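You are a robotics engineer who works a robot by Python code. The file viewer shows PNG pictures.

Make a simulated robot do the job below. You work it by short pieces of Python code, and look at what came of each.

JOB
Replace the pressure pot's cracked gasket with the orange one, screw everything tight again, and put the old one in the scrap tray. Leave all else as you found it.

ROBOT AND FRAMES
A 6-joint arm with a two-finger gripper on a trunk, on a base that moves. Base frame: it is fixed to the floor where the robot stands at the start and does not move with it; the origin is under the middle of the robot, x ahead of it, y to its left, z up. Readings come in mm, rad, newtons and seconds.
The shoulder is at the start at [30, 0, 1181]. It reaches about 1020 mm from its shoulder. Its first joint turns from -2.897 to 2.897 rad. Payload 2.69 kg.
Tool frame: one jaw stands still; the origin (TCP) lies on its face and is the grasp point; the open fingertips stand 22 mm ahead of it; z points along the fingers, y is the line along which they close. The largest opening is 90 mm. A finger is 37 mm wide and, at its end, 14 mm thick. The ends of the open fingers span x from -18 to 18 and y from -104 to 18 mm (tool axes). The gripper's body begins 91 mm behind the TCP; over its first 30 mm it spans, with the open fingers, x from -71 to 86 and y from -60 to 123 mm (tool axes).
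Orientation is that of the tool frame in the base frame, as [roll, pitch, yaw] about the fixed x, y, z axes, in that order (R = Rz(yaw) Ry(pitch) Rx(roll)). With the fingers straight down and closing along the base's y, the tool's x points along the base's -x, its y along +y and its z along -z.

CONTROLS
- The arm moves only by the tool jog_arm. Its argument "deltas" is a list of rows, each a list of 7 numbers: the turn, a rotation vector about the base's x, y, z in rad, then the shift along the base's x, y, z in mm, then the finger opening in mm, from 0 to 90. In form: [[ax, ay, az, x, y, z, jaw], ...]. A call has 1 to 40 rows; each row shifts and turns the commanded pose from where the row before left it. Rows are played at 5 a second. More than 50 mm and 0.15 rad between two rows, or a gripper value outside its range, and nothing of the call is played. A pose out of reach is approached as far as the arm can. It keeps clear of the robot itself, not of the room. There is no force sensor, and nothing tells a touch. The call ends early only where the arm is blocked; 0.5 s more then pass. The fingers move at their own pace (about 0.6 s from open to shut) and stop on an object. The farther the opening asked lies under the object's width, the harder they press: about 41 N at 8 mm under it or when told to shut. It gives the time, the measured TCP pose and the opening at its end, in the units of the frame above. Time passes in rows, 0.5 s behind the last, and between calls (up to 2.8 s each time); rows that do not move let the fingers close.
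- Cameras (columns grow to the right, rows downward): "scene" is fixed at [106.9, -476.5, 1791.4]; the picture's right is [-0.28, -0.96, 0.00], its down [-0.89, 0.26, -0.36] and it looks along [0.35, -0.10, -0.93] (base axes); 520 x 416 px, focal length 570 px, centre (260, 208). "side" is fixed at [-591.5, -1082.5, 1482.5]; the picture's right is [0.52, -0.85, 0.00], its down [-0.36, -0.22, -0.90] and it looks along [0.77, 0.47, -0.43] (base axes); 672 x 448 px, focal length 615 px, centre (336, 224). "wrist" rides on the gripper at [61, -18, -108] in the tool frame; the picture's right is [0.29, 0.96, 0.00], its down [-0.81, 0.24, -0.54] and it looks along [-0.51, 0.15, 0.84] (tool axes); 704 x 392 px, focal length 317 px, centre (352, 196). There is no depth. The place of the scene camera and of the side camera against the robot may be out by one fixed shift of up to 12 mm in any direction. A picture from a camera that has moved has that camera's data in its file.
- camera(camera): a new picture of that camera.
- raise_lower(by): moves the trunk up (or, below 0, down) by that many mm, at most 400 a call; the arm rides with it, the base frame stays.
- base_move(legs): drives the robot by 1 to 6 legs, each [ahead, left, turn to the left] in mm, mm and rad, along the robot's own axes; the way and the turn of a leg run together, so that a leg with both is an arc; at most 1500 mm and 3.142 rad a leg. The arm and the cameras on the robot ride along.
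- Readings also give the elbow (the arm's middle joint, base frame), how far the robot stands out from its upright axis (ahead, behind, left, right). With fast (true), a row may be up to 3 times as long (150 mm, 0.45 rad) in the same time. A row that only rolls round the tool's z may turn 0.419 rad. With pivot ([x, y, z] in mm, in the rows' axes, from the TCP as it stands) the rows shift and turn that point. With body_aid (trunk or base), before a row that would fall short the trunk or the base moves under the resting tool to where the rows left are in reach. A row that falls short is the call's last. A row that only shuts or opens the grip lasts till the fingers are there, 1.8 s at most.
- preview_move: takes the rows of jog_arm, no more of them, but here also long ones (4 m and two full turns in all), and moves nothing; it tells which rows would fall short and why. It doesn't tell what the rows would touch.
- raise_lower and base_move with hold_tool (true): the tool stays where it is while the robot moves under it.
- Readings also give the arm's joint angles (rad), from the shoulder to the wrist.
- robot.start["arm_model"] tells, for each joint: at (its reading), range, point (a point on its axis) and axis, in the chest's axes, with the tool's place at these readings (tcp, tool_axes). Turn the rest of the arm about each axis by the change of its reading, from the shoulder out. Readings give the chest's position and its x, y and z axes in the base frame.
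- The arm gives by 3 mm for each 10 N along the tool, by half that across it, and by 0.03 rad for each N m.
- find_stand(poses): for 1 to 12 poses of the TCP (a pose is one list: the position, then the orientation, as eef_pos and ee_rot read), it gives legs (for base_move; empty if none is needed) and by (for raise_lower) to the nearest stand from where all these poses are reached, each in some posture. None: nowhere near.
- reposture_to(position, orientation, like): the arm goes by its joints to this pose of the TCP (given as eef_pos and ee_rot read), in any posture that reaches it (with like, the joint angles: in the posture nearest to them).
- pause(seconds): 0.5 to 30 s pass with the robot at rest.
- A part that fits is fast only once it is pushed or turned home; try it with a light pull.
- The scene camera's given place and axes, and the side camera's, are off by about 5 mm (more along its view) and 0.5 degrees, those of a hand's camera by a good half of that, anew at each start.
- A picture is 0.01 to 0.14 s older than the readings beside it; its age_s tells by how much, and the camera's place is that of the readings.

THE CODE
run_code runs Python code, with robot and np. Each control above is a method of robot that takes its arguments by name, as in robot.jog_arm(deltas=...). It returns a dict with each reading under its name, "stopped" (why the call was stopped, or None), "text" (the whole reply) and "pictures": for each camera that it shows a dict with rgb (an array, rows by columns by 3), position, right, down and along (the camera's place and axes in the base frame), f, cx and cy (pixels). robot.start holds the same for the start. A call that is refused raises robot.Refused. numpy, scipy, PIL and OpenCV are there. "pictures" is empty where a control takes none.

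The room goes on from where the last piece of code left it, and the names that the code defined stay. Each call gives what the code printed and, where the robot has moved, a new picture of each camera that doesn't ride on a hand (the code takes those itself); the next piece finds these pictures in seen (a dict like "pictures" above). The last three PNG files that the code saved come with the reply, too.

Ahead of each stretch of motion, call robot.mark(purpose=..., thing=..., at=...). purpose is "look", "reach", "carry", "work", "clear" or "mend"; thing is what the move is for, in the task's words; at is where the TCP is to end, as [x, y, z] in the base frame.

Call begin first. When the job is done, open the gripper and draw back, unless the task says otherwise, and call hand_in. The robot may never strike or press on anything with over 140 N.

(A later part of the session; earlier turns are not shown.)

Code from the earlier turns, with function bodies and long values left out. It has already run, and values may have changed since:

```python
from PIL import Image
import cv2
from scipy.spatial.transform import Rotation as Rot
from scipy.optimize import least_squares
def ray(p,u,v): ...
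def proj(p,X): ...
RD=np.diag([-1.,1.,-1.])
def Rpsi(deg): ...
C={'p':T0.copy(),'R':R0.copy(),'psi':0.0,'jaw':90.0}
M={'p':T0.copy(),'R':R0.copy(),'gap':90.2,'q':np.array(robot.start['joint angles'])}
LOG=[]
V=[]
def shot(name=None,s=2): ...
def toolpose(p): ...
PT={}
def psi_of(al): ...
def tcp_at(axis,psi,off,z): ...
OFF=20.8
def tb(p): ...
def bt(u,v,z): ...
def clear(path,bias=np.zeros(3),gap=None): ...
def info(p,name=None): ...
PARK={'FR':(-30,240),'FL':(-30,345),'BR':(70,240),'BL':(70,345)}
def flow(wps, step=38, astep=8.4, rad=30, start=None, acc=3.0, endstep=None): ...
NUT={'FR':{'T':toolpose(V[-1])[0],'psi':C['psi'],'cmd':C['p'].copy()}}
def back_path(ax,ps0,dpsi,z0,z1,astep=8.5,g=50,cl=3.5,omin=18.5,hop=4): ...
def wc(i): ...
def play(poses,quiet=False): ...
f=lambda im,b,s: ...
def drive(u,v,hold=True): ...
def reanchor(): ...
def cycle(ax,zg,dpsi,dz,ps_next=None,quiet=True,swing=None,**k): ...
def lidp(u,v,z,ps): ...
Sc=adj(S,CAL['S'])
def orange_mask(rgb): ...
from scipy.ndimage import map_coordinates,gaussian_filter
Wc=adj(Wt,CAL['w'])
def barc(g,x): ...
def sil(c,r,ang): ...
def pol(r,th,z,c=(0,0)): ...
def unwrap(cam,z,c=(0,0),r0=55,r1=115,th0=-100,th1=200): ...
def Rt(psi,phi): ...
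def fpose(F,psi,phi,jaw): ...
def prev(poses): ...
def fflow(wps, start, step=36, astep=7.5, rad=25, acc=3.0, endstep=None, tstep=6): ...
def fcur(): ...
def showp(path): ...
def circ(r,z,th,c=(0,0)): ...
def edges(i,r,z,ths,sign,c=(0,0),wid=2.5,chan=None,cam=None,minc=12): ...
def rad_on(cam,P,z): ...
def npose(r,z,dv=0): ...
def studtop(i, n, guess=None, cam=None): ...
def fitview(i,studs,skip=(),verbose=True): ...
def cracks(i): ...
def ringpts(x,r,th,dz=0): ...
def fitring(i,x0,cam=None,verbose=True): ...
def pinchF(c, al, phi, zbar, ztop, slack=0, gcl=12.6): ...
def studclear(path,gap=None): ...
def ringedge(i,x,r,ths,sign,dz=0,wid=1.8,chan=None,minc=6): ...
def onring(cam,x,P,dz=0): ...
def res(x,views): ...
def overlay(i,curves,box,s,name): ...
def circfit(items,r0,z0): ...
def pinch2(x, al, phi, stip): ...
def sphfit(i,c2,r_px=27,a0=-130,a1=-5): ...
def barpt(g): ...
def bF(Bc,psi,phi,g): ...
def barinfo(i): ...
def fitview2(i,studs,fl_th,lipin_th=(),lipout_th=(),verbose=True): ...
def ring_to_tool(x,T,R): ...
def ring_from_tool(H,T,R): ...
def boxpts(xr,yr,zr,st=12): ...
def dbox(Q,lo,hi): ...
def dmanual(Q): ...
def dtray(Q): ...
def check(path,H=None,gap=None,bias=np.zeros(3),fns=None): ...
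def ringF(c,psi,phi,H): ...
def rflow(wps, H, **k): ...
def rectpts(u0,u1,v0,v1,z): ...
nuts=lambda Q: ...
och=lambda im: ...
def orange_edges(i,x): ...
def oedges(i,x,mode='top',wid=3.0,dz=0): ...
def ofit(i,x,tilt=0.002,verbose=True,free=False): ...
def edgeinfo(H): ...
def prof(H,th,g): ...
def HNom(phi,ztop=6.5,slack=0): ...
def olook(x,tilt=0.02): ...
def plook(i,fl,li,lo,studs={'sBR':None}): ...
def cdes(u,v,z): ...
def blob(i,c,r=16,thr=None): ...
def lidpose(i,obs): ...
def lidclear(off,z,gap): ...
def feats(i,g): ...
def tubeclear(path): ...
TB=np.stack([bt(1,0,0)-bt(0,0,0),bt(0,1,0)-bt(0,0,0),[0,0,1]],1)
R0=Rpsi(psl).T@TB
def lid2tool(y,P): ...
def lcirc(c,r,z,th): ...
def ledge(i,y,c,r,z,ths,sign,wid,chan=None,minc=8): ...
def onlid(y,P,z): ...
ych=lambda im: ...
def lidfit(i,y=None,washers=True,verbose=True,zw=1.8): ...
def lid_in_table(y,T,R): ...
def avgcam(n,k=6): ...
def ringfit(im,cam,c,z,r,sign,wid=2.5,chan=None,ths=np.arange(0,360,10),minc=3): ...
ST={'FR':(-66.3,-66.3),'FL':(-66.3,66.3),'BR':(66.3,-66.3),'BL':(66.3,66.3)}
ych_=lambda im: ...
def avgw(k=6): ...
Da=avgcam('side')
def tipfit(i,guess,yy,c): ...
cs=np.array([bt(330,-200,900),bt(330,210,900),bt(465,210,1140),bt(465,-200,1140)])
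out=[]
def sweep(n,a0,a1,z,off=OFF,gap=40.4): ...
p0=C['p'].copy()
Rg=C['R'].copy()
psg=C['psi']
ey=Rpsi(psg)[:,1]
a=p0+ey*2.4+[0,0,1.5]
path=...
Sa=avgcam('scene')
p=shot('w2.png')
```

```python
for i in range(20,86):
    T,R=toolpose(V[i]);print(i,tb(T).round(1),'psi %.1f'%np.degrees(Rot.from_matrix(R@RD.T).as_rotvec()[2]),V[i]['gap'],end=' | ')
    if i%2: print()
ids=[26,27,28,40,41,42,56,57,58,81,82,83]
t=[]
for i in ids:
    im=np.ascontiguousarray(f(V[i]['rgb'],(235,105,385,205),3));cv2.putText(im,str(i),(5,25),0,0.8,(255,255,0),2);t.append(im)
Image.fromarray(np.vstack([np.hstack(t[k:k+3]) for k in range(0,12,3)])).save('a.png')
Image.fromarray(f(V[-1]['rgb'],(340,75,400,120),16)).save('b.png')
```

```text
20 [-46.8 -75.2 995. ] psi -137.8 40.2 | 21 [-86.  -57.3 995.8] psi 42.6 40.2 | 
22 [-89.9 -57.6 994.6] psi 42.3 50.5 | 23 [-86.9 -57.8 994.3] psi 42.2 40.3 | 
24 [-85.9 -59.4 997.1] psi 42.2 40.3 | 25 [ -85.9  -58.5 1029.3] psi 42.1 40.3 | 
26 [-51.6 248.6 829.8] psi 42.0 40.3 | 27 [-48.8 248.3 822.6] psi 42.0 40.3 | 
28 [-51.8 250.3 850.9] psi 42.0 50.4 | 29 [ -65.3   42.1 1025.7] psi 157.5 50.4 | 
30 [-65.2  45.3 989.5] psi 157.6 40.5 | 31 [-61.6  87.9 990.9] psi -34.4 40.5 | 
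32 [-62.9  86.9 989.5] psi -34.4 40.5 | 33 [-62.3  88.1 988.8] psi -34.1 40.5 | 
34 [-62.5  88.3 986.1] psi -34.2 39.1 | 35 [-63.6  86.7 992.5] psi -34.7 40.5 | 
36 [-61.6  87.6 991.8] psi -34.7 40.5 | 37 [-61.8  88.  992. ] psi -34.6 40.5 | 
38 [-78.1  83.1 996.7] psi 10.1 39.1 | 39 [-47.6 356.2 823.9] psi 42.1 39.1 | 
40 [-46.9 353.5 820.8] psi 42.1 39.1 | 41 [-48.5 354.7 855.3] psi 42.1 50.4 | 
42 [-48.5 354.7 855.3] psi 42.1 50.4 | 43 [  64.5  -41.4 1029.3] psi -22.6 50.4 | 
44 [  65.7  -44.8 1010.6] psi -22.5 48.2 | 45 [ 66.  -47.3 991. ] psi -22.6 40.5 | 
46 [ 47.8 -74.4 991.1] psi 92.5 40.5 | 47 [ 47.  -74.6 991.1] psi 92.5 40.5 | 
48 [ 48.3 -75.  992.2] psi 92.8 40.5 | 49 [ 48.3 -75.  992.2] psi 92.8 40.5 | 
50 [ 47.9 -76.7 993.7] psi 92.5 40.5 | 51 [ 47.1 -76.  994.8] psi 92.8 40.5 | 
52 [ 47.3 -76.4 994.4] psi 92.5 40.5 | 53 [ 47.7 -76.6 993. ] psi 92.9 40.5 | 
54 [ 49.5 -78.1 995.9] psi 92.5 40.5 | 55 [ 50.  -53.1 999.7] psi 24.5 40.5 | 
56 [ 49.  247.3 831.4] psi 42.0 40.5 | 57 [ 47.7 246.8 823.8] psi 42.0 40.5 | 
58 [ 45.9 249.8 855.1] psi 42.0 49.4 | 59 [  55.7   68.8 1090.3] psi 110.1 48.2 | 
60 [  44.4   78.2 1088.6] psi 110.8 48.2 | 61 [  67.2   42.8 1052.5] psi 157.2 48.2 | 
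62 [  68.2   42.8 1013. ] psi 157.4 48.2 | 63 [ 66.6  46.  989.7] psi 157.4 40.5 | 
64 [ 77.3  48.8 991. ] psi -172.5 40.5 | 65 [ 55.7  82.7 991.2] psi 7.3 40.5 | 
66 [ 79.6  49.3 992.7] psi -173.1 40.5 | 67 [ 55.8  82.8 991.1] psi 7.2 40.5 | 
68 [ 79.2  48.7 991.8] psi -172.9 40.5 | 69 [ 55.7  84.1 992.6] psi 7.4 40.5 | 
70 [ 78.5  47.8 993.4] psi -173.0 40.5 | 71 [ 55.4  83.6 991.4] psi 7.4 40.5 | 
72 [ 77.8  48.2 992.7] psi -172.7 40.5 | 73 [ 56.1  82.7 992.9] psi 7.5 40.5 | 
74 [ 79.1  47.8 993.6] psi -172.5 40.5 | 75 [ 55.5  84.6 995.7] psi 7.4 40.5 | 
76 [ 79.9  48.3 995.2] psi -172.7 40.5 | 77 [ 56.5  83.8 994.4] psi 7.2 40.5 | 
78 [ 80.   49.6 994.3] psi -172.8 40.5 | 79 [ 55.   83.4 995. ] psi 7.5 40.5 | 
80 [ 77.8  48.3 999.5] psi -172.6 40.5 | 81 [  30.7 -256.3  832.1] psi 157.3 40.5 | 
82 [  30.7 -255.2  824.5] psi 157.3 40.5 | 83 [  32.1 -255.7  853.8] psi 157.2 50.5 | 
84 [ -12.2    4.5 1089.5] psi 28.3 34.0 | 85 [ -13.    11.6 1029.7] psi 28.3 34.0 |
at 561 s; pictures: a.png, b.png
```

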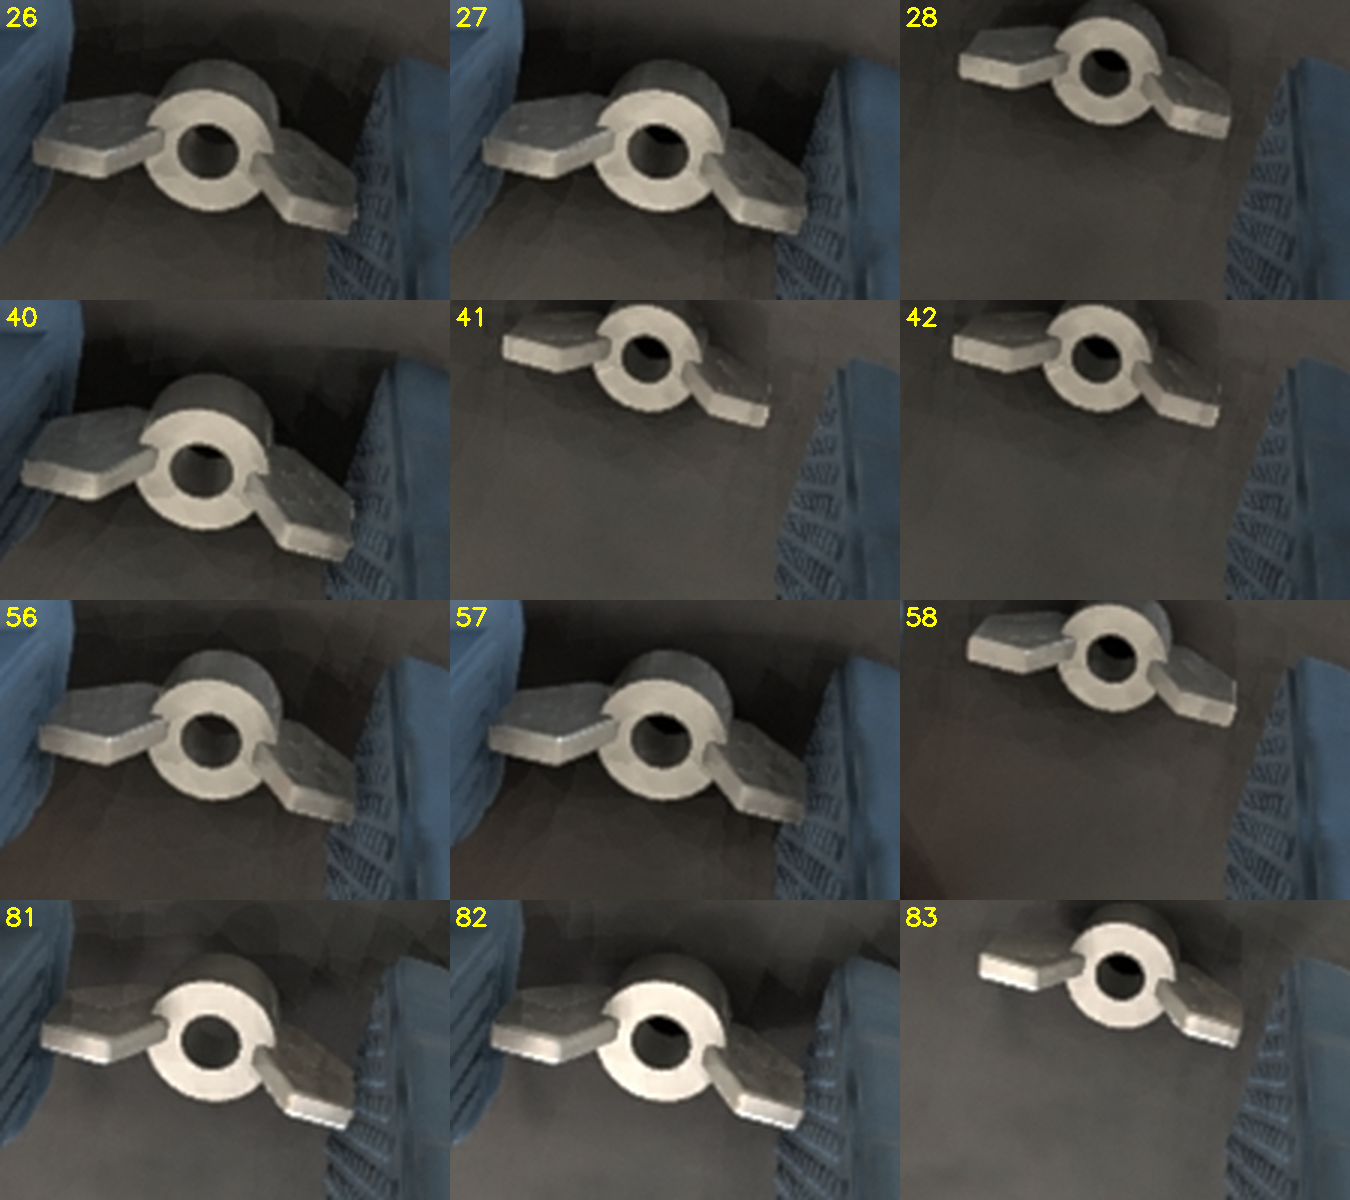

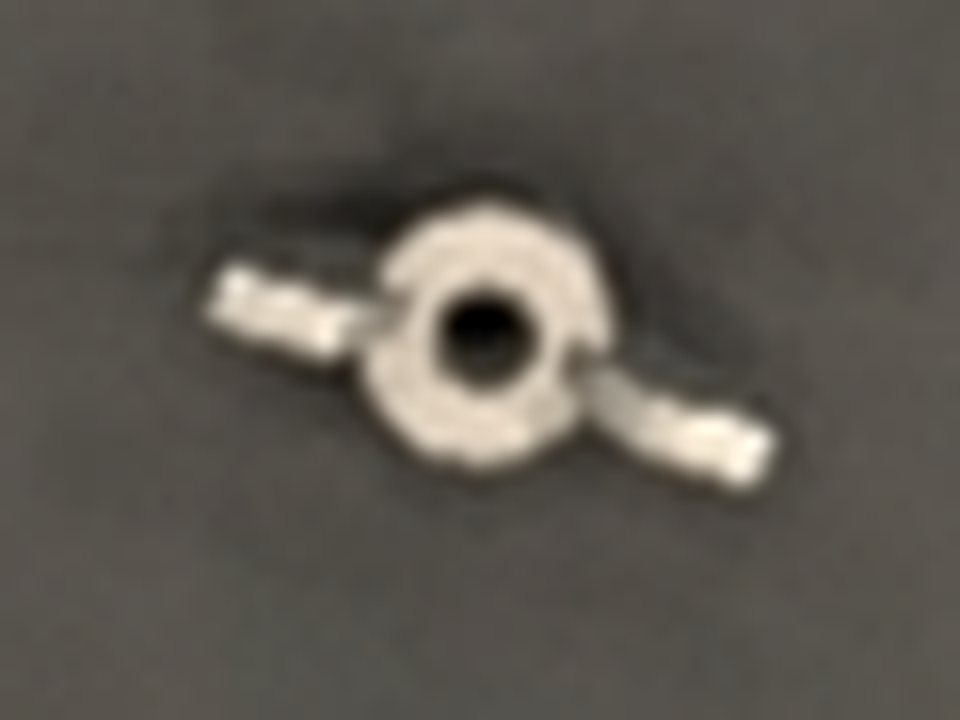

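```python
def edgepts(g,c,r,ths,sign,wid,minc=6):
    out=[]
    for t in np.radians(ths):
        e=np.array([np.cos(t),np.sin(t),0]);P=c+np.linspace(r-wid,r+wid,60)[:,None]*e;Q=proj(Wc,P)
        if Q.min()<2 or Q[:,1].max()>390: continue
        d=np.gradient(gaussian_filter(map_coordinates(g,[Q[:,1]-.5,Q[:,0]-.5],order=3),2.5))*sign*30/wid;k=np.argmax(d)
        if 3<k<56 and d[k]>minc: out.append(Q[k])
    return np.array(out).reshape(-1,2)
def ontool(P,z):
    o=Wc['position'];out=[]
    for u,v in P:
        d=ray(Wc,u,v)[1];out.append((o+d*(z-o[2])/d[2])[:2])
    return np.array(out).reshape(-1,2)
THO=np.r_[np.arange(-60,61,5),np.arange(120,241,5)]
def hubfit(i,px,z,RO=None,im=None,bore=True):
    g=(V[i]['rgb'] if im is None else im).astype(float).mean(2);c=np.r_[ontool([px],z)[0],z];ro=RO or 9.
    for it in range(4):
        Po=edgepts(g,c,ro,THO,-1,(2.2,1.5,1.2,1.2)[it]);Q=ontool(Po,c[2])
        s=least_squares(lambda x:np.linalg.norm(Q-x[:2],axis=1)-x[2],[*c[:2],ro],loss='soft_l1',f_scale=0.08);c[:2]=s.x[:2];ro=s.x[2]
        if RO: c=Wc['position']+(c-Wc['position'])*RO/ro;ro=RO
    out=[c,ro,np.median(np.abs(s.fun))]
    if bore:
        Q=ontool(edgepts(g,c,4.2,np.arange(0,360,8),1,1.3),c[2]);s=least_squares(lambda x:np.linalg.norm(Q-x[:2],axis=1)-x[2],[*c[:2],4.2],loss='soft_l1',f_scale=0.08);out.append(s.x)
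    return out
G={28:(303.5,129),42:(300.3,124.5),58:(305,124.5),83:(308.3,130.5),len(V)-1:(370.3,96)}
for i,px in G.items():
    T,R=toolpose(V[i]);T=(T+V[i]['T'])/2;z=T[2]-810.5
    o=hubfit(i,px,z);print(i,o,'base',T+R@o[0],tb(T+R@o[0]))
for i,px in{26:(304.5,155),27:(304.5,155),40:(302,161.5),56:(305.5,152),57:(305.5,152),81:(305.5,152),82:(305.5,152)}.items():
    print(i,hubfit(i,px,14.),toolpose(V[i])[0][2])
```

```text
28 [array([ -2.52, -25.22,  41.  ]), np.float64(9.13571417401023), np.float64(0.03242652173132843), array([ -2.55, -25.19,   4.18])] base [ 403.66 -160.57  810.49] [-27.65 241.66 810.49]
42 [array([ -2.55, -27.32,  45.67]), np.float64(9.206009295120984), np.float64(0.0316957779526188), array([ -2.57, -27.33,   4.21])] base [448.98 -66.57 810.44] [-22.18 345.88 810.44]
58 [array([ -1.48, -24.94,  44.86]), np.float64(9.206256803939882), np.float64(0.029225960481747748), array([ -1.45, -24.9 ,   4.24])] base [ 492.96 -199.07  810.5 ] [ 69.58 240.66 810.5 ]
83 [array([ -3.43, -22.76,  43.38]), np.float64(9.159038264645943), np.float64(0.05344037531719881), array([ -3.5 , -22.79,   4.17])] base [ 271.47 -619.84  810.41] [  27.87 -233.01  810.41]
136 [array([-33.63,  31.34, 279.03]), np.float64(9.371164363103958), np.float64(0.11772209852599502), array([-33.91,  31.51,   3.84])] base [448.23 -67.33 810.49] [-22.58 344.89 810.49]
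26 [array([ -3.08, -21.04,  14.  ]), np.float64(9.301485435022375), np.float64(0.025134345335352748), array([ -3.05, -21.05,   4.33])] 829.7720259595374
27 [array([ -3.11, -21.02,  14.  ]), np.float64(9.31247081222271), np.float64(0.033411186240075), array([ -3.08, -21.04,   4.31])] 822.5655632513902
40 [array([ -6.28, -21.27,  14.  ]), np.float64(9.52793540729301), np.float64(0.06281244007773612), array([ -6.27, -21.29,   4.45])] 820.8428393699544
56 [array([ -1.33, -20.97,  14.  ]), np.float64(9.119955799730224), np.float64(0.022140190203282728), array([ -1.31, -20.96,   4.25])] 831.3753011712529
57 [array([ -1.34, -20.97,  14.  ]), np.float64(9.131229339765511), np.float64(0.027113331630494564), array([ -1.31, -20.97,   4.23])] 823.7729853587581
81 [array([ -1.58, -20.93,  14.  ]), np.float64(9.083728893473328), np.float64(0.025092911954987862), array([ -1.55, -20.95,   4.22])] 832.1243720147085
82 [array([ -1.58, -20.93,  14.  ]), np.float64(9.091446826437188), np.float64(0.028505159264091695), array([ -1.6 , -20.94,   4.2 ])] 824.4972113595948
at 561 s; pictures: none, as the robot has not moved
```

```python
def wingdir(i,a,b,z):
    Q=ontool([a,b],z);d=Q[1]-Q[0];T,R=toolpose(V[i]);db=R@np.r_[d,0];return np.degrees(np.arctan2(db[1],db[0]))-90,np.linalg.norm(d)
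print(wingdir(42,(235+53/3,105+48/3),(235+318/3,105+114/3),37.5),wingdir(len(V)-1,(340+215/16,75+290/16),(340+768/16,75+462/16),271))
print('ref gripped',wingdir(56,(235+42/3,105+138/3),(235+352/3,105+210/3),6.5),'28',wingdir(28,(235+61/3,105+67/3),(235+329/3,105+126/3),33),'58',wingdir(58,(235+70/3,105+50/3),(235+336/3,105+116/3),37))
axn=np.array([448.6,-67.0,0]);ps=42.0
tg=tcp_at(axn,ps,OFF+4,828.5)
path=flow([(tcp_at(axn,ps,OFF+4,900),ps,50),(tg,ps,50)],step=40,astep=8,rad=60)
print(len(path),path[-4:])
r=play(path);p=shot('w.png');info(p)
i=len(V)-1;print(hubfit(i,(300,150),18,RO=9.15))
```

```text
(np.float64(44.01381087643637), np.float64(43.20653216632903)) (np.float64(41.83287577956111), np.float64(43.23020934984395))
ref gripped (np.float64(44.17353067423315), np.float64(42.17340070526473)) 28 (np.float64(45.510830863488394), np.float64(42.60161872803342)) 58 (np.float64(44.01040486592197), np.float64(43.36705232905838))
9 [(array([432.84, -53.49, 905.59]), np.float64(41.993418208009324), np.float64(50.0)), (array([432.02, -48.64, 867.23]), np.float64(41.99990483043633), np.float64(50.0)), (array([432.01, -48.57, 841.41]), np.float64(42.0), np.float64(50.0)), (array([432.01, -48.57, 828.5 ]), np.float64(42.0), np.float64(50.0))]
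t563.6 pos [433.1 -43.9 827.9] psi 42.0 err [ 1.08  4.63 -0.63] rot err(deg) [-0.28 -0.25 -0.28] gap 50.1 q1 0.13 q7 -0.81 
   settled [432.53 -44.87 827.28] err [ 0.51  3.67 -1.24] yaw err -0.05 
[array([-16.11, -28.81,  50.98]), 9.15, np.float64(0.24073973971943552), array([-15.36, -28.82,   3.8 ])]
at 564 s; pictures: scene, side, w.png
```

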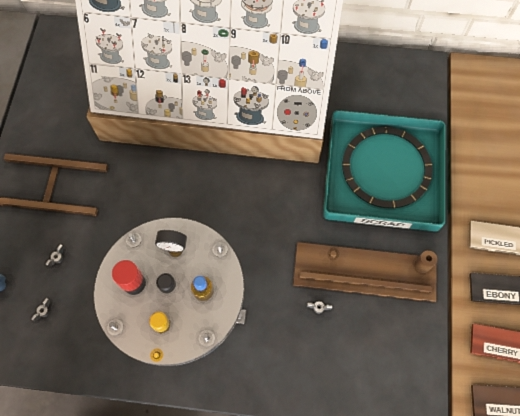

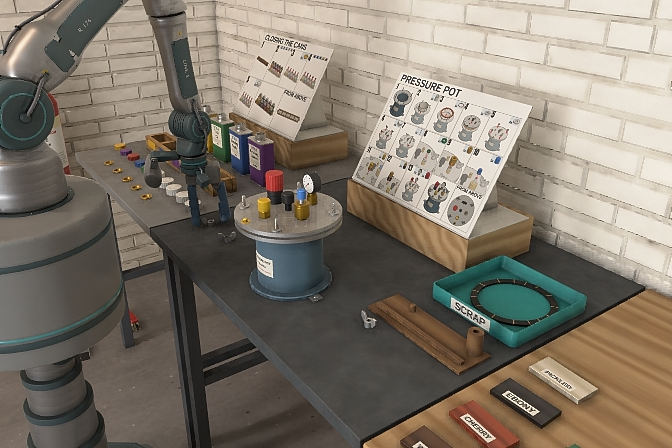

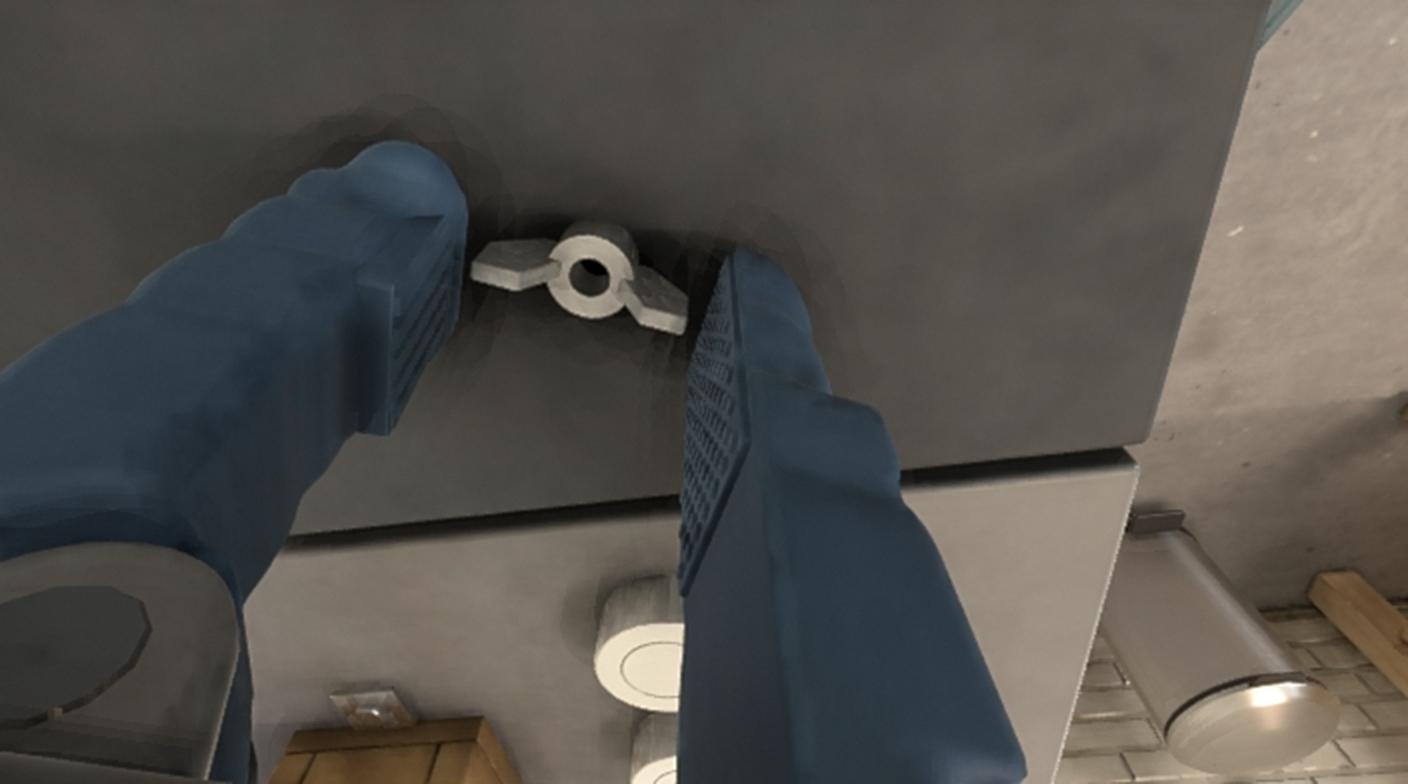

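```python
def hubguess(i,z=15,c0=(-1,-22),w=9):
    g=gaussian_filter(V[i]['rgb'].astype(float).mean(2),0.6);best=None;a=np.radians(THO);e=np.stack([np.cos(a),np.sin(a),0*a],1)
    for x in np.arange(-w,w+.1,0.5):
        for y_ in np.arange(-w,w+.1,0.5):
            c=np.array([c0[0]+x,c0[1]+y_,z]);v=[map_coordinates(g,(proj(Wc,c+r*e)-.5)[:,::-1].T,order=1) for r in(3.4,5.2,8.2,10.1)]
            sc=np.minimum(v[2]-v[3],40).mean()+0.5*np.minimum(v[1]-v[0],40).mean()
            if best is None or sc>best[0]: best=(sc,c)
    return proj(Wc,best[1])
i=len(V)-1;px=hubguess(i,17);print(px,hubfit(i,px,17,RO=9.15))
def lidpose(i,verbose=False,feat=None):
    # correct the camera's place by the lid's rim, pin ring and washers; returns T,R of the tool
    p=V[i];T,R=toolpose(p);T=(T+p['T'])/2 if np.linalg.norm(T-p['T'])<5 else T
    Rl=R0.T@R.T@TB;y=np.r_[R.T@(bt(0,0,963.7)-T),Rot.from_matrix(Rl).as_rotvec()]
    return y
t=[]
for i in (35,36,37,46,50,54,65,70,79):
    im=np.ascontiguousarray(f(V[i]['rgb'],(235,95,385,205),3));cv2.putText(im,str(i),(5,25),0,0.8,(255,255,0),2);t.append(im)
Image.fromarray(np.vstack([np.hstack(t[k:k+3]) for k in range(0,9,3)])).save('a.png')
ims=[V[i]['rgb'] for i in (37,54,23,25)]
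Image.fromarray(np.vstack([np.hstack(ims[:2]),np.hstack(ims[2:])])).save('b.png')
```

```text
[294.62 140.95] [array([  2.43, -26.47,  15.67]), 9.15, np.float64(0.02363897577777596), array([  2.46, -26.51,   4.24])]
at 564 s; pictures: a.png, b.png
```

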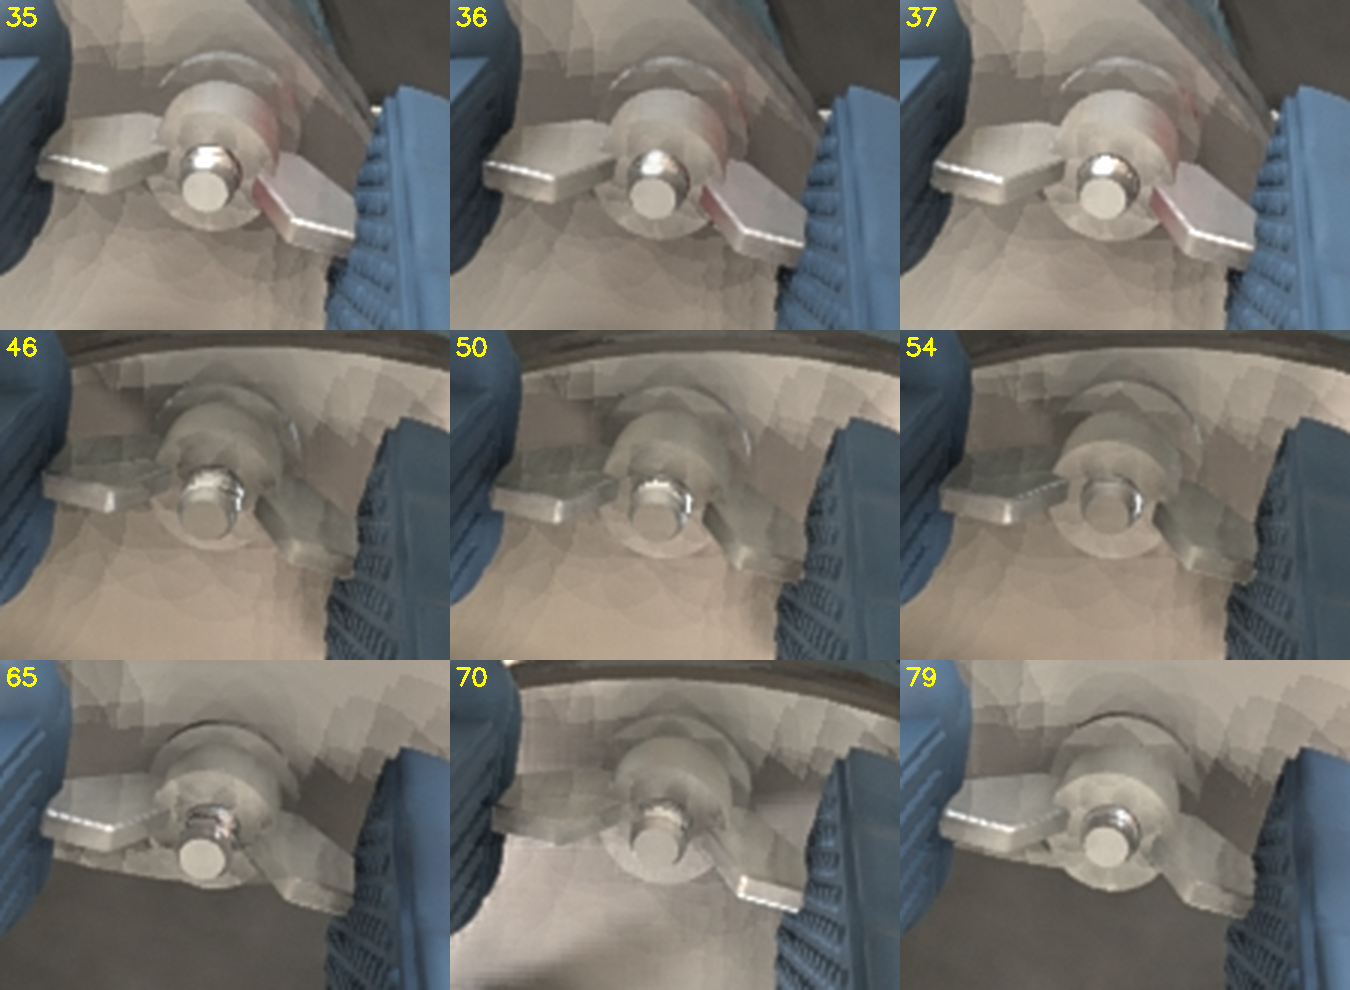

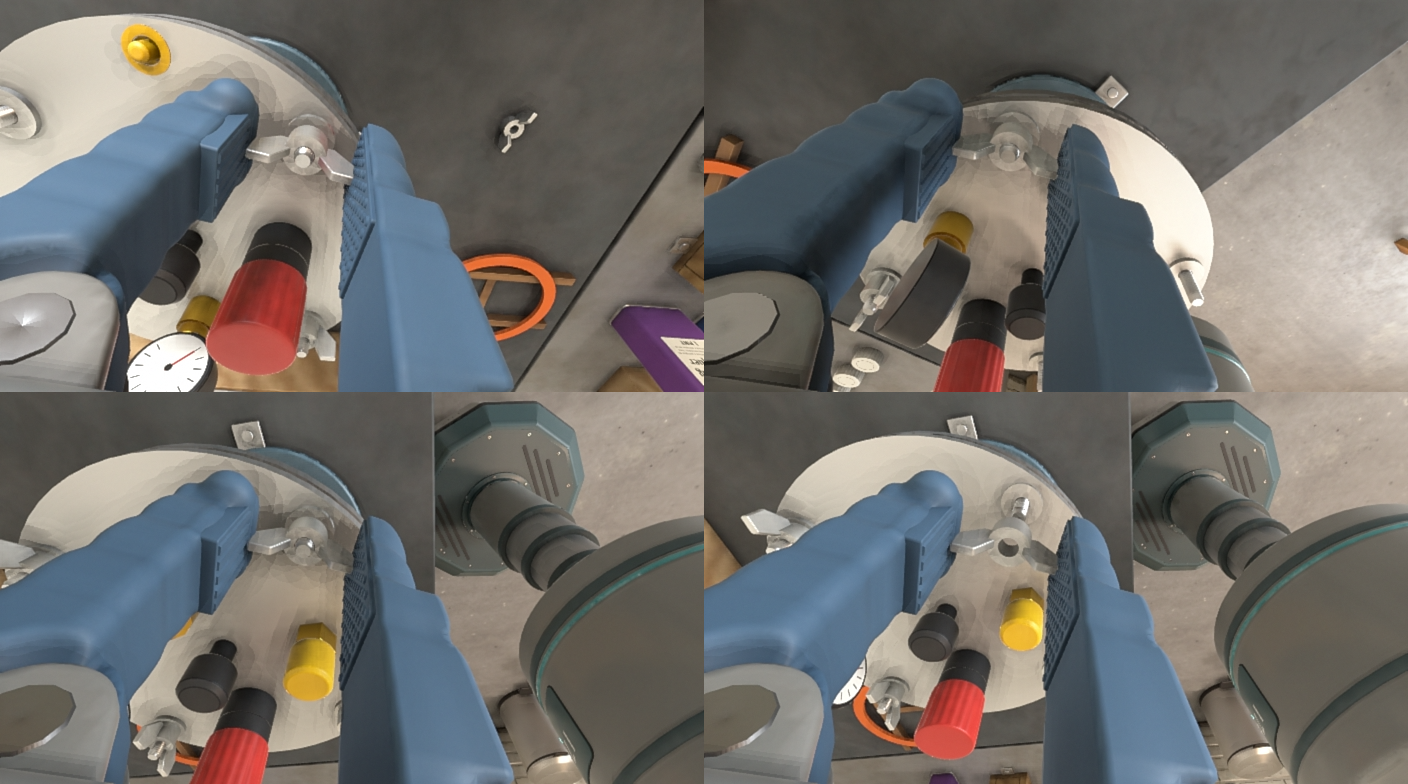

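```python
def gripnut(h,zdep):
    # h: hub in tool frame; zdep: how far to sink
    R_=C['R'];p0=C['p'].copy();ps=C['psi']
    d=R_@np.array([h[0]+1.2,h[1]+OFF+0.3,zdep])
    path=[(p0+d*0.6,ps,49),(p0+d,ps,46),(p0+d,ps,43),(p0+d,ps,39),(p0+d,ps,28)]
    r=play(path);p=shot('w.png');info(p);i=len(V)-1
    o=hubfit(i,hubguess(i,14.5,(-1,-21),5),14.5,RO=9.15);print(o);return o[0]
HB=gripnut((1.9,-26.5),2.5)
```

```text
t565.3 pos [433.2 -52.1 827.2] psi 42.0 err [-0.12  2.53  1.17] rot err(deg) [-0.14  0.02 -0.23] gap 40.3 q1 0.15 q7 -0.84 
   settled [432.75 -51.99 825.37] err [-0.57  2.65 -0.66] yaw err -0.02 
[array([ -1.63, -20.96,  15.29]), 9.15, np.float64(0.04117356639077041), array([ -1.64, -20.97,   4.26])]
at 565 s; pictures: scene, side, w.png
```

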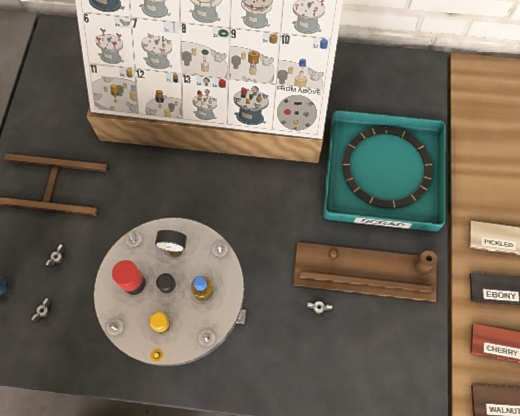

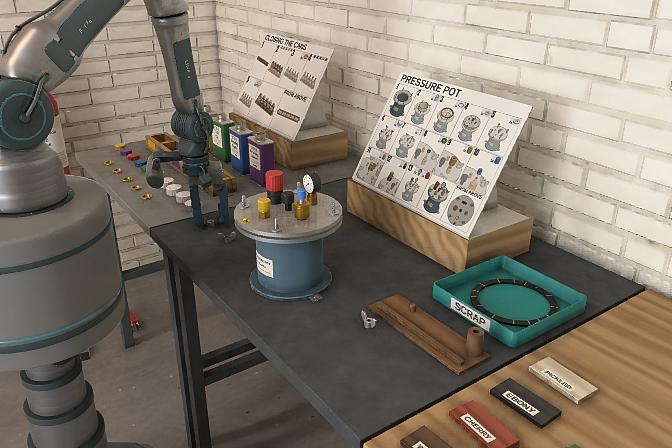

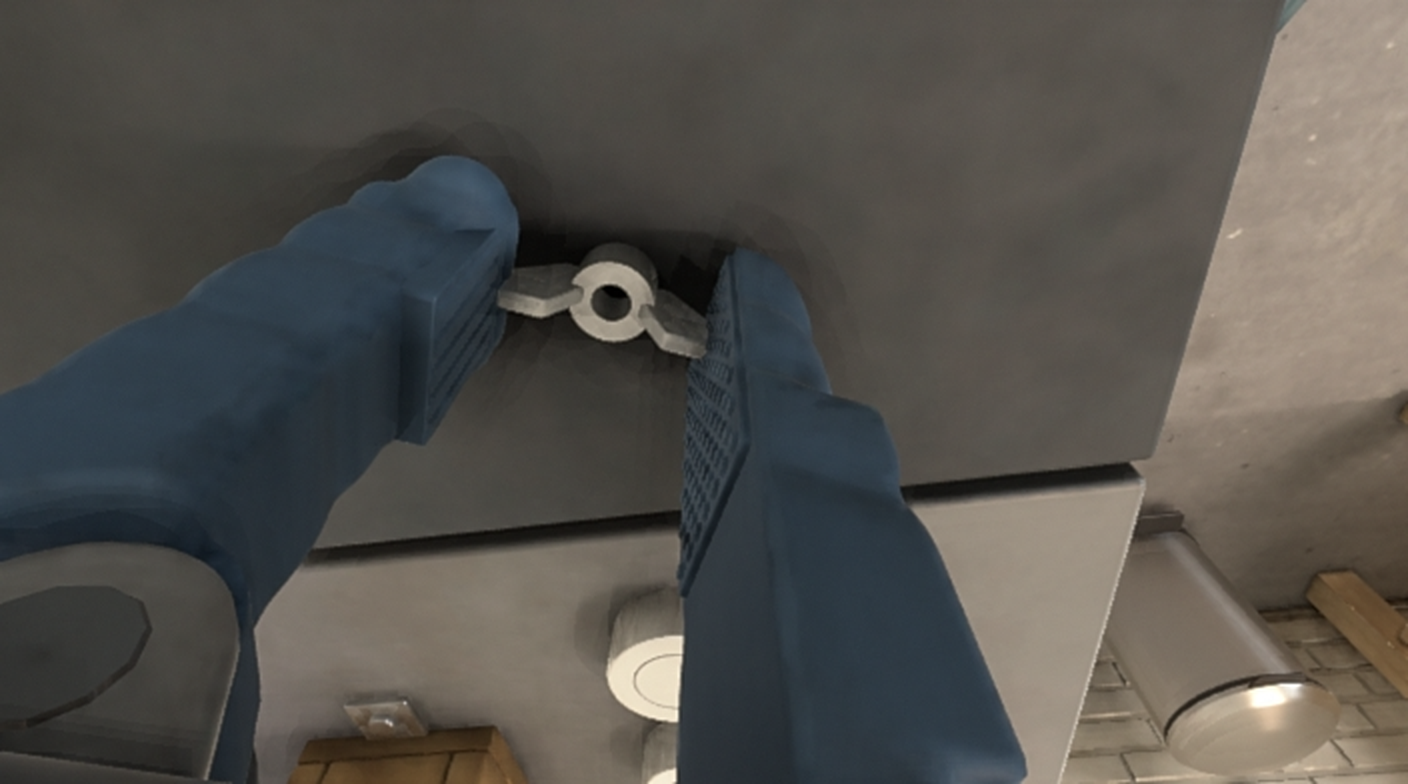

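```python
def over(n,ps,z,h,bias=np.zeros(3)):
    q=PT['s'+n]-Rpsi(ps)@np.array([h[0],h[1],0]);return np.array([q[0],q[1],z])-bias
for l in LOG:
    if 100<l[0]<215 and abs((l[2]+34.7+180)%360-180)<3: print('%.0f'%l[0],l[1],l[3]-l[1])
ps=psi_of(258)-360;tg=over('FL',ps,1023,HB,np.array([0.5,2,0]))
p0=C['p'].copy();t0=tb(tg)
wps=[(p0+[0,0,70],42,28),(bt(t0[0],t0[1]+110,1040),ps+12,28),(tg+[0,0,17],ps,28),(tg,ps,28)]
path=flow(wps,step=40,astep=8,rad=[60,70,16],endstep=4)
print(len(path),clear(path),studclear(path,gap=40.4));print([tb(q[0]).round() for q in path])
robot.mark(purpose='carry',thing='front-left wing nut',at=[float(tg[0]),float(tg[1]),997.0])
r=play(path);p=shot('w.png');info(p,'sFL')
```

```text
126 [ 311.72 -291.6   990.1 ] [2.38 0.2  0.4 ]
137 [ 312.02 -291.6   990.43] [1.08 1.9  0.17]
148 [ 312.02 -291.6   991.06] [ 0.98  0.8  -0.06]
159 [ 312.02 -291.6   991.69] [ 1.18  1.5  -4.39]
170 [ 312.02 -291.6   994.59] [0.48 0.1  0.11]
181 [ 312.02 -291.6   995.21] [ 0.48 -0.3  -2.11]
192 [ 312.02 -291.6   995.84] [ 0.98  0.4  -2.94]
15 {'gland': 79.7, 'blue': 85.3, 'red': 35.5, 'yel': 17.1, 'gauge': 99, 'knob': 51.6} 21.238308307530307
[array([-41., 351., 839.]), array([-41., 351., 864.]), array([-43., 338., 900.]), array([-46., 320., 924.]), array([-48., 301., 942.]), array([-51., 283., 959.]), array([-54., 264., 976.]), array([-56., 246., 993.]), array([ -59.,  226., 1010.]), array([ -61.,  201., 1025.]), array([ -63.,  168., 1037.]), array([ -63.,  130., 1040.]), array([ -63.,  101., 1040.]), array([ -63.,   85., 1033.]), array([ -63.,   85., 1023.])]
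t569.0 pos [ 310.1 -289.3 1022.5] psi -34.7 err [-0.32  1.63 -0.53] rot err(deg) [-0.42  0.36 -0.01] gap 40.3 q1 0.81 q7 -0.18 
   settled [ 310.18 -288.72 1021.92] err [-0.24  2.21 -1.11] yaw err 0.16 [ -2.24 -20.52  35.73]
at 569 s; pictures: scene, side, w.png
```

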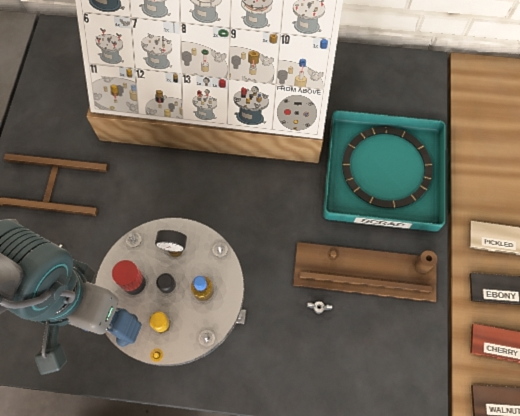

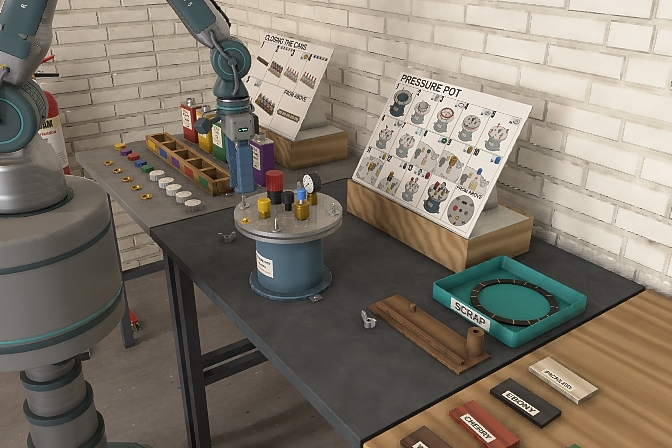

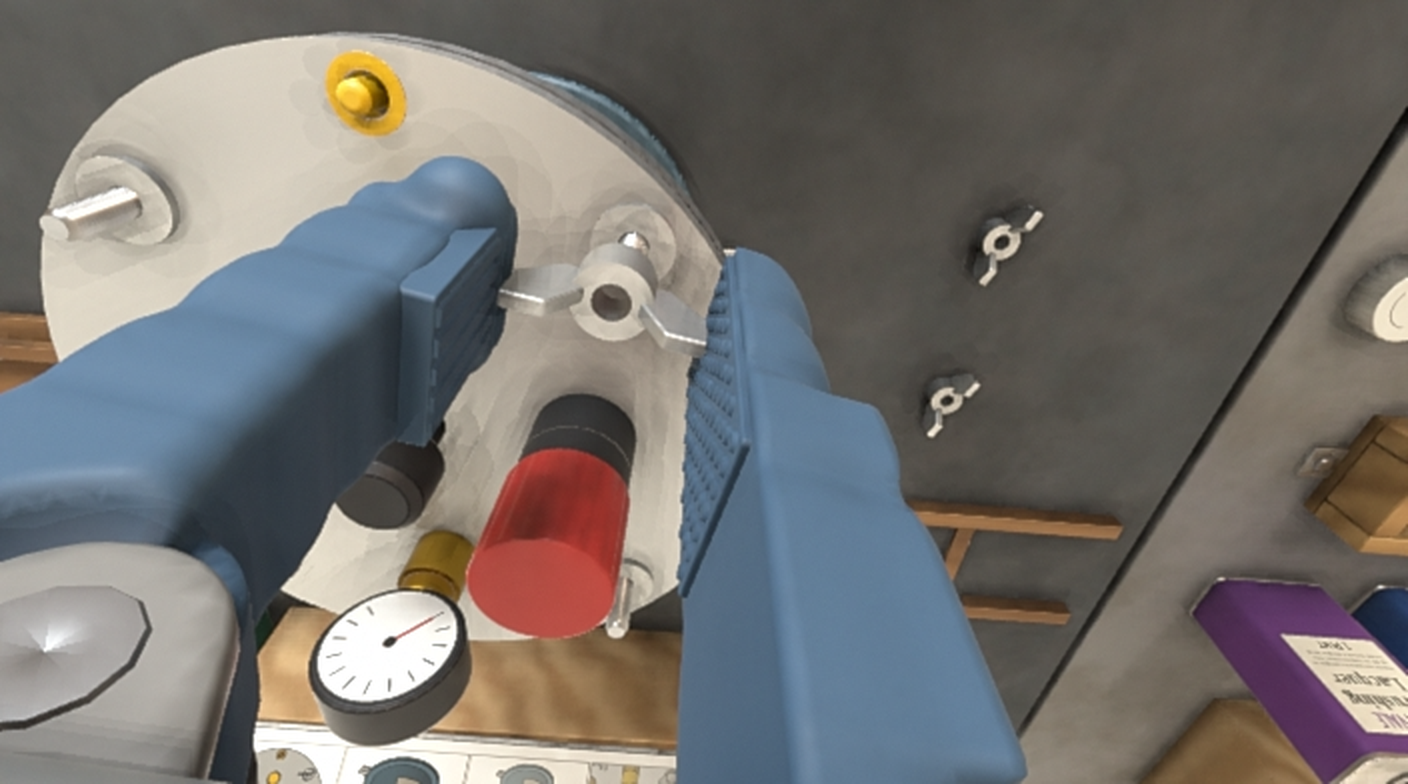

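```python
SL={n:tb(PT['s'+n])[:2] for n in ST};ZT=22.5
def tipfit2(i,yy,c,im=None,w=3.5):
    g=gaussian_filter((V[i]['rgb'] if im is None else im).astype(float).mean(2),0.5);a=np.arange(0,360,9)
    c0=proj(Wc,lid2tool(yy,[[c[0],c[1],ZT]]))[0]
    Pi,Po=[proj(Wc,lid2tool(yy,lcirc(c,r,ZT,a))) for r in(2.65,3.35)]
    D=np.stack(np.meshgrid(np.arange(-w,w,0.1),np.arange(-w,w,0.1)),-1).reshape(-1,1,2)
    s=lambda P:map_coordinates(g,[(P+D)[...,1]-.5,(P+D)[...,0]-.5],order=1)
    sc=np.sqrt(np.abs(s(Pi)-s(Po))).mean(1);k=np.argmax(sc);return c0+D[k,0]
def cedge(g,y,c,r,z,ths,wid,sign=0,minc=3,im=None):
    out=[]
    for t in ths:
        a,b=lid2tool(y,lcirc(c,r-wid,z,t)),lid2tool(y,lcirc(c,r+wid,z,t));Q=proj(Wc,a+np.linspace(0,1,60)[:,None]*(b-a))
        if Q[:,0].min()<2 or Q[:,0].max()>702 or Q[:,1].min()<2 or Q[:,1].max()>390: continue
        col=np.stack([map_coordinates(im[...,k],[Q[:,1]-.5,Q[:,0]-.5],order=1) for k in range(3)],1)
        if ((col[:,2]-col[:,0])>12).any(): continue
        d=np.gradient(gaussian_filter(map_coordinates(g,[Q[:,1]-.5,Q[:,0]-.5],order=3),2.5))*30/wid
        d=np.abs(d) if sign==0 else d*sign;k=np.argmax(d)
        if 3<k<56 and d[k]>minc: out.append(Q[k])
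    return np.array(out).reshape(-1,2)
def potfit(i,tips,wash,rim,pin=True,im=None,name='a.png',y=None):
    im=(V[i]['rgb'] if im is None else im).astype(float);g=im.mean(2);y0=lidpose(i);y=y0.copy() if y is None else y.copy()
    for it in range(3):
        w=(2.2,1.3,1.0)[it];F={}
        for n,th in wash.items(): F[n]=(cedge(g,y,SL[n],11.5,1.8,th,w,im=im),SL[n],11.5,1.8,0.3)
        if pin: F['pin']=(cedge(ych_(im),y,(-97,0),9.3,0.1,np.arange(0,360,12),w,-1,8,im),(-97,0),9.3,0.1,0.4)
        if len(rim): F['rim']=(cedge(g,y,(0,0),108.7,0,rim,w+1.3,-1,10,im),(0,0),108.7,0,0.6)
        TP={n:tipfit2(i,y,SL[n],im,(3.5,2,2)[it]) for n in tips}
        def rs(p):
            o=[]
            for n,(P,c,r,z,sg) in F.items():
                if len(P): o+=list((np.linalg.norm(onlid(p[:6],P,z)-c,axis=1)-r-(p[6] if n=='rim' else 0))/sg)
            for n,q in TP.items(): o+=list((proj(Wc,lid2tool(p[:6],[[*SL[n],ZT]]))[0]-q)/0.15)
            return np.r_[o,(p[:3]-y0[:3])/1.5,(p[3:6]-y0[3:6])/np.radians(0.25),p[6]/0.5]
        s=least_squares(rs,np.r_[y,0],loss='soft_l1');y=s.x[:6]
    print('dy',y[:3]-y0[:3],np.degrees(y[3:]-y0[3:]),'rim %.2f'%s.x[6],{n:len(v[0]) for n,v in F.items()},'med %.2f'%np.median(np.abs(s.fun)),{n:proj(Wc,lid2tool(y,[[*SL[n],ZT]]))[0]-q for n,q in TP.items()})
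    if name:
        o=np.ascontiguousarray(f(im.astype(np.uint8),(0,0,704,392),2))
        for P,*_ in F.values():
            for q in P*2: cv2.circle(o,(int(q[0]),int(q[1])),1,(255,0,0),-1)
        for n in SL:
            for q in proj(Wc,lid2tool(y,np.vstack([lcirc(SL[n],3,ZT,np.arange(0,360,30))])))*2: cv2.circle(o,(int(q[0]),int(q[1])),1,(0,255,0),-1)
        Image.fromarray(o).save(name)
    return y
def studin(y,n): return lid2tool(y,[[*SL[n],ZT]])[0]
i=len(V)-1;Wa=avgw()
yp=potfit(i,['FR','BL'],{'FR':np.arange(0,360,10),'FL':np.arange(80,270,8)},list(range(-150,-100,3))+list(range(-200,-150,3))+list(range(-100,-70,3)),im=Wa)
print('stud tip in tool',studin(yp,'FL'))
print(hubfit(i,(305.5,150),15,RO=9.15,im=Wa))
Image.fromarray(f(Wa.astype(np.uint8),(265,90,355,180),12)).save('b.png')
```

```text
dy [-1.28  0.5  -0.79] [ 0.41 -0.12  0.04] rim 0.55 {'FR': 36, 'FL': 24, 'pin': 30, 'rim': 32} med 0.84 {'FR': array([ 0.66, -1.23]), 'BL': array([0.16, 0.  ])}
stud tip in tool [ -3.25 -19.95  35.38]
[array([ -2.3 , -20.98,  16.78]), 9.15, np.float64(0.030601899716338643), array([ -2.3 , -20.98,   4.36])]
at 569 s; pictures: a.png, b.png
```

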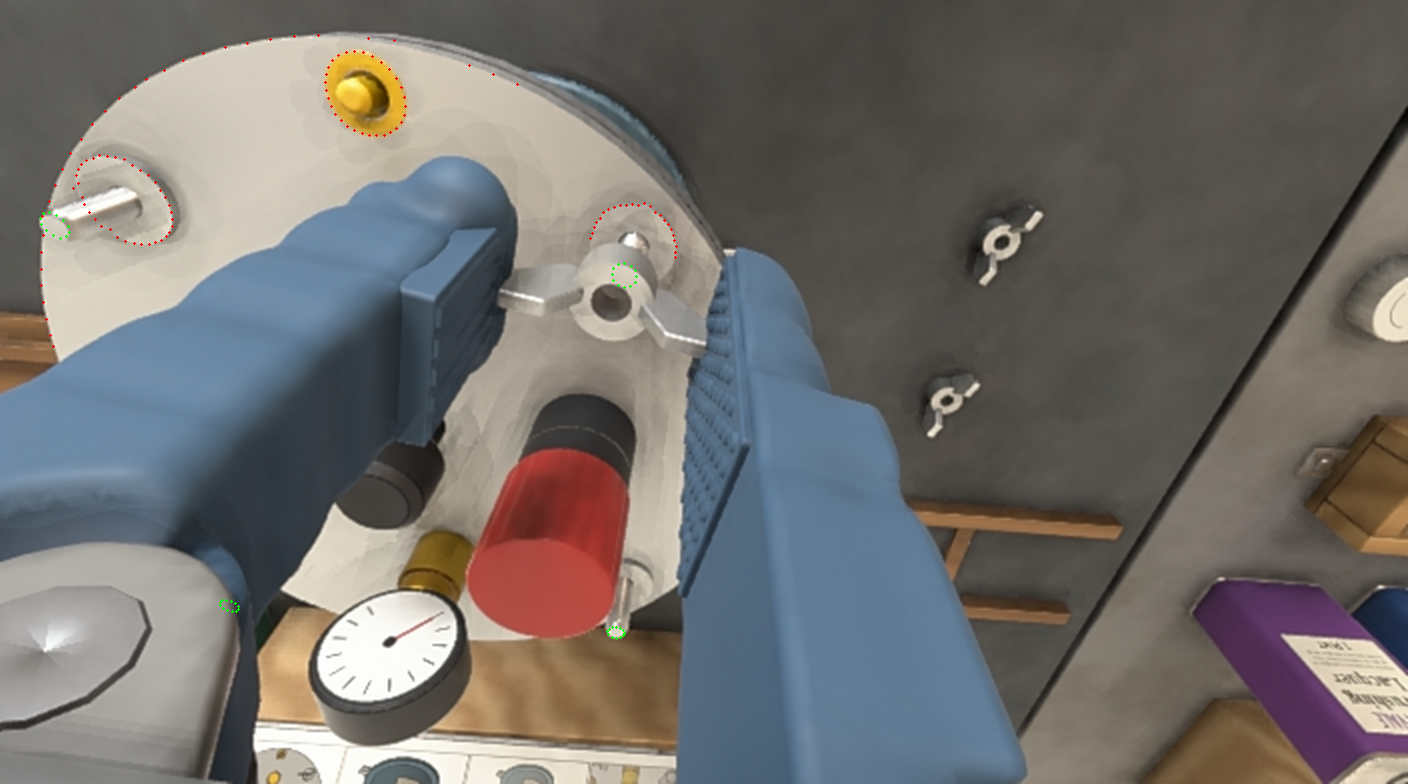

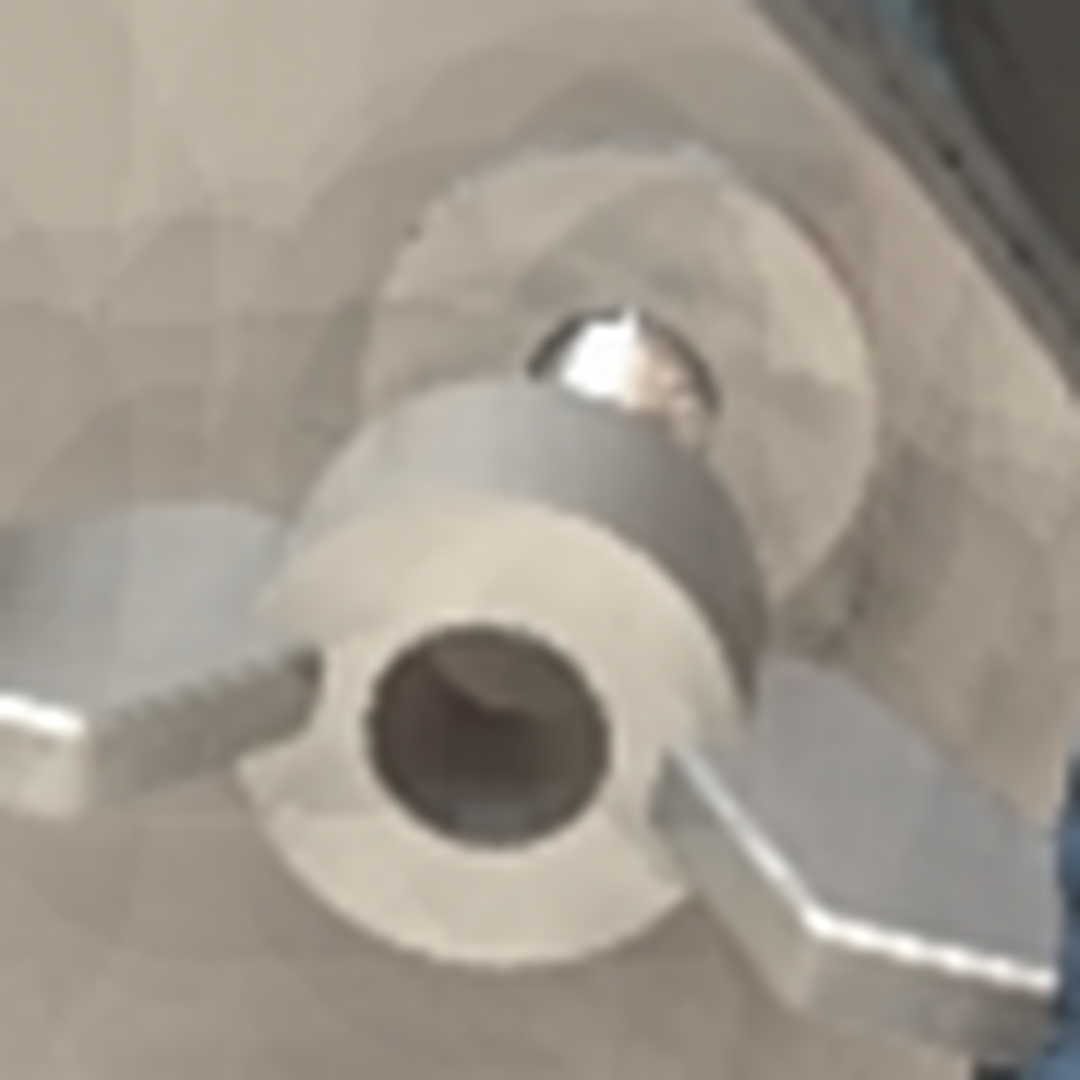

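```python
E=np.array([[529,372],[545,340],[570,318],[610,307],[650,312],[690,340],[712,375],[720,410]])/12+[265,90]
for z in(56,56.9,57.8):
    Q=ontool(E,z);s=least_squares(lambda x:np.linalg.norm(Q-x,axis=1)-4.25,[-2,-20]);print(z,s.x,np.abs(s.fun).max())
g=Wa.mean(2)
P=cedge(g,yp,SL['FL'],11.5,1.8,np.arange(80,270,8),1.0,im=Wa)
Q=ontool(P,56.9);s=least_squares(lambda x:np.linalg.norm(Q-x[:2],axis=1)-x[2],[-2,-20,11.5],loss='soft_l1',f_scale=0.1);print(s.x)
T,R=toolpose(V[-1]);print('vertical in tool',R.T@[0,0,-1],M['R'].T@[0,0,-1], lid2tool(yp,[[*SL['FL'],1.8]]))
# nut bottom outline
E2=np.array([[300,505],[340,445],[400,400],[470,377],[540,381],[620,405],[690,455],[740,525],[768,600]])/12+[265,90]
for z in(27,28,29):
    Q=ontool(E2,z);s=least_squares(lambda x:np.linalg.norm(Q-x[:2],axis=1)-x[2],[-2,-20,9.5]);print(z,s.x,np.abs(s.fun).max())
```

```text
56 [ -3.16 -19.77] 0.12258173223893376
56.9 [ -3.47 -19.78] 0.14366698548146406
57.8 [ -3.77 -19.79] 0.16496863578456988
[ -3.74 -19.85  11.51]
vertical in tool [0.   0.01 1.  ] [-0.    0.01  1.  ] [[ -3.31 -19.71  56.08]]
27 [ -1.71 -21.06   9.2 ] 0.1310194031070644
28 [ -2.15 -21.09   9.27] 0.13198437437170973
29 [ -2.59 -21.11   9.34] 0.1329493266873527
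at 569 s; pictures: none, as the robot has not moved
```

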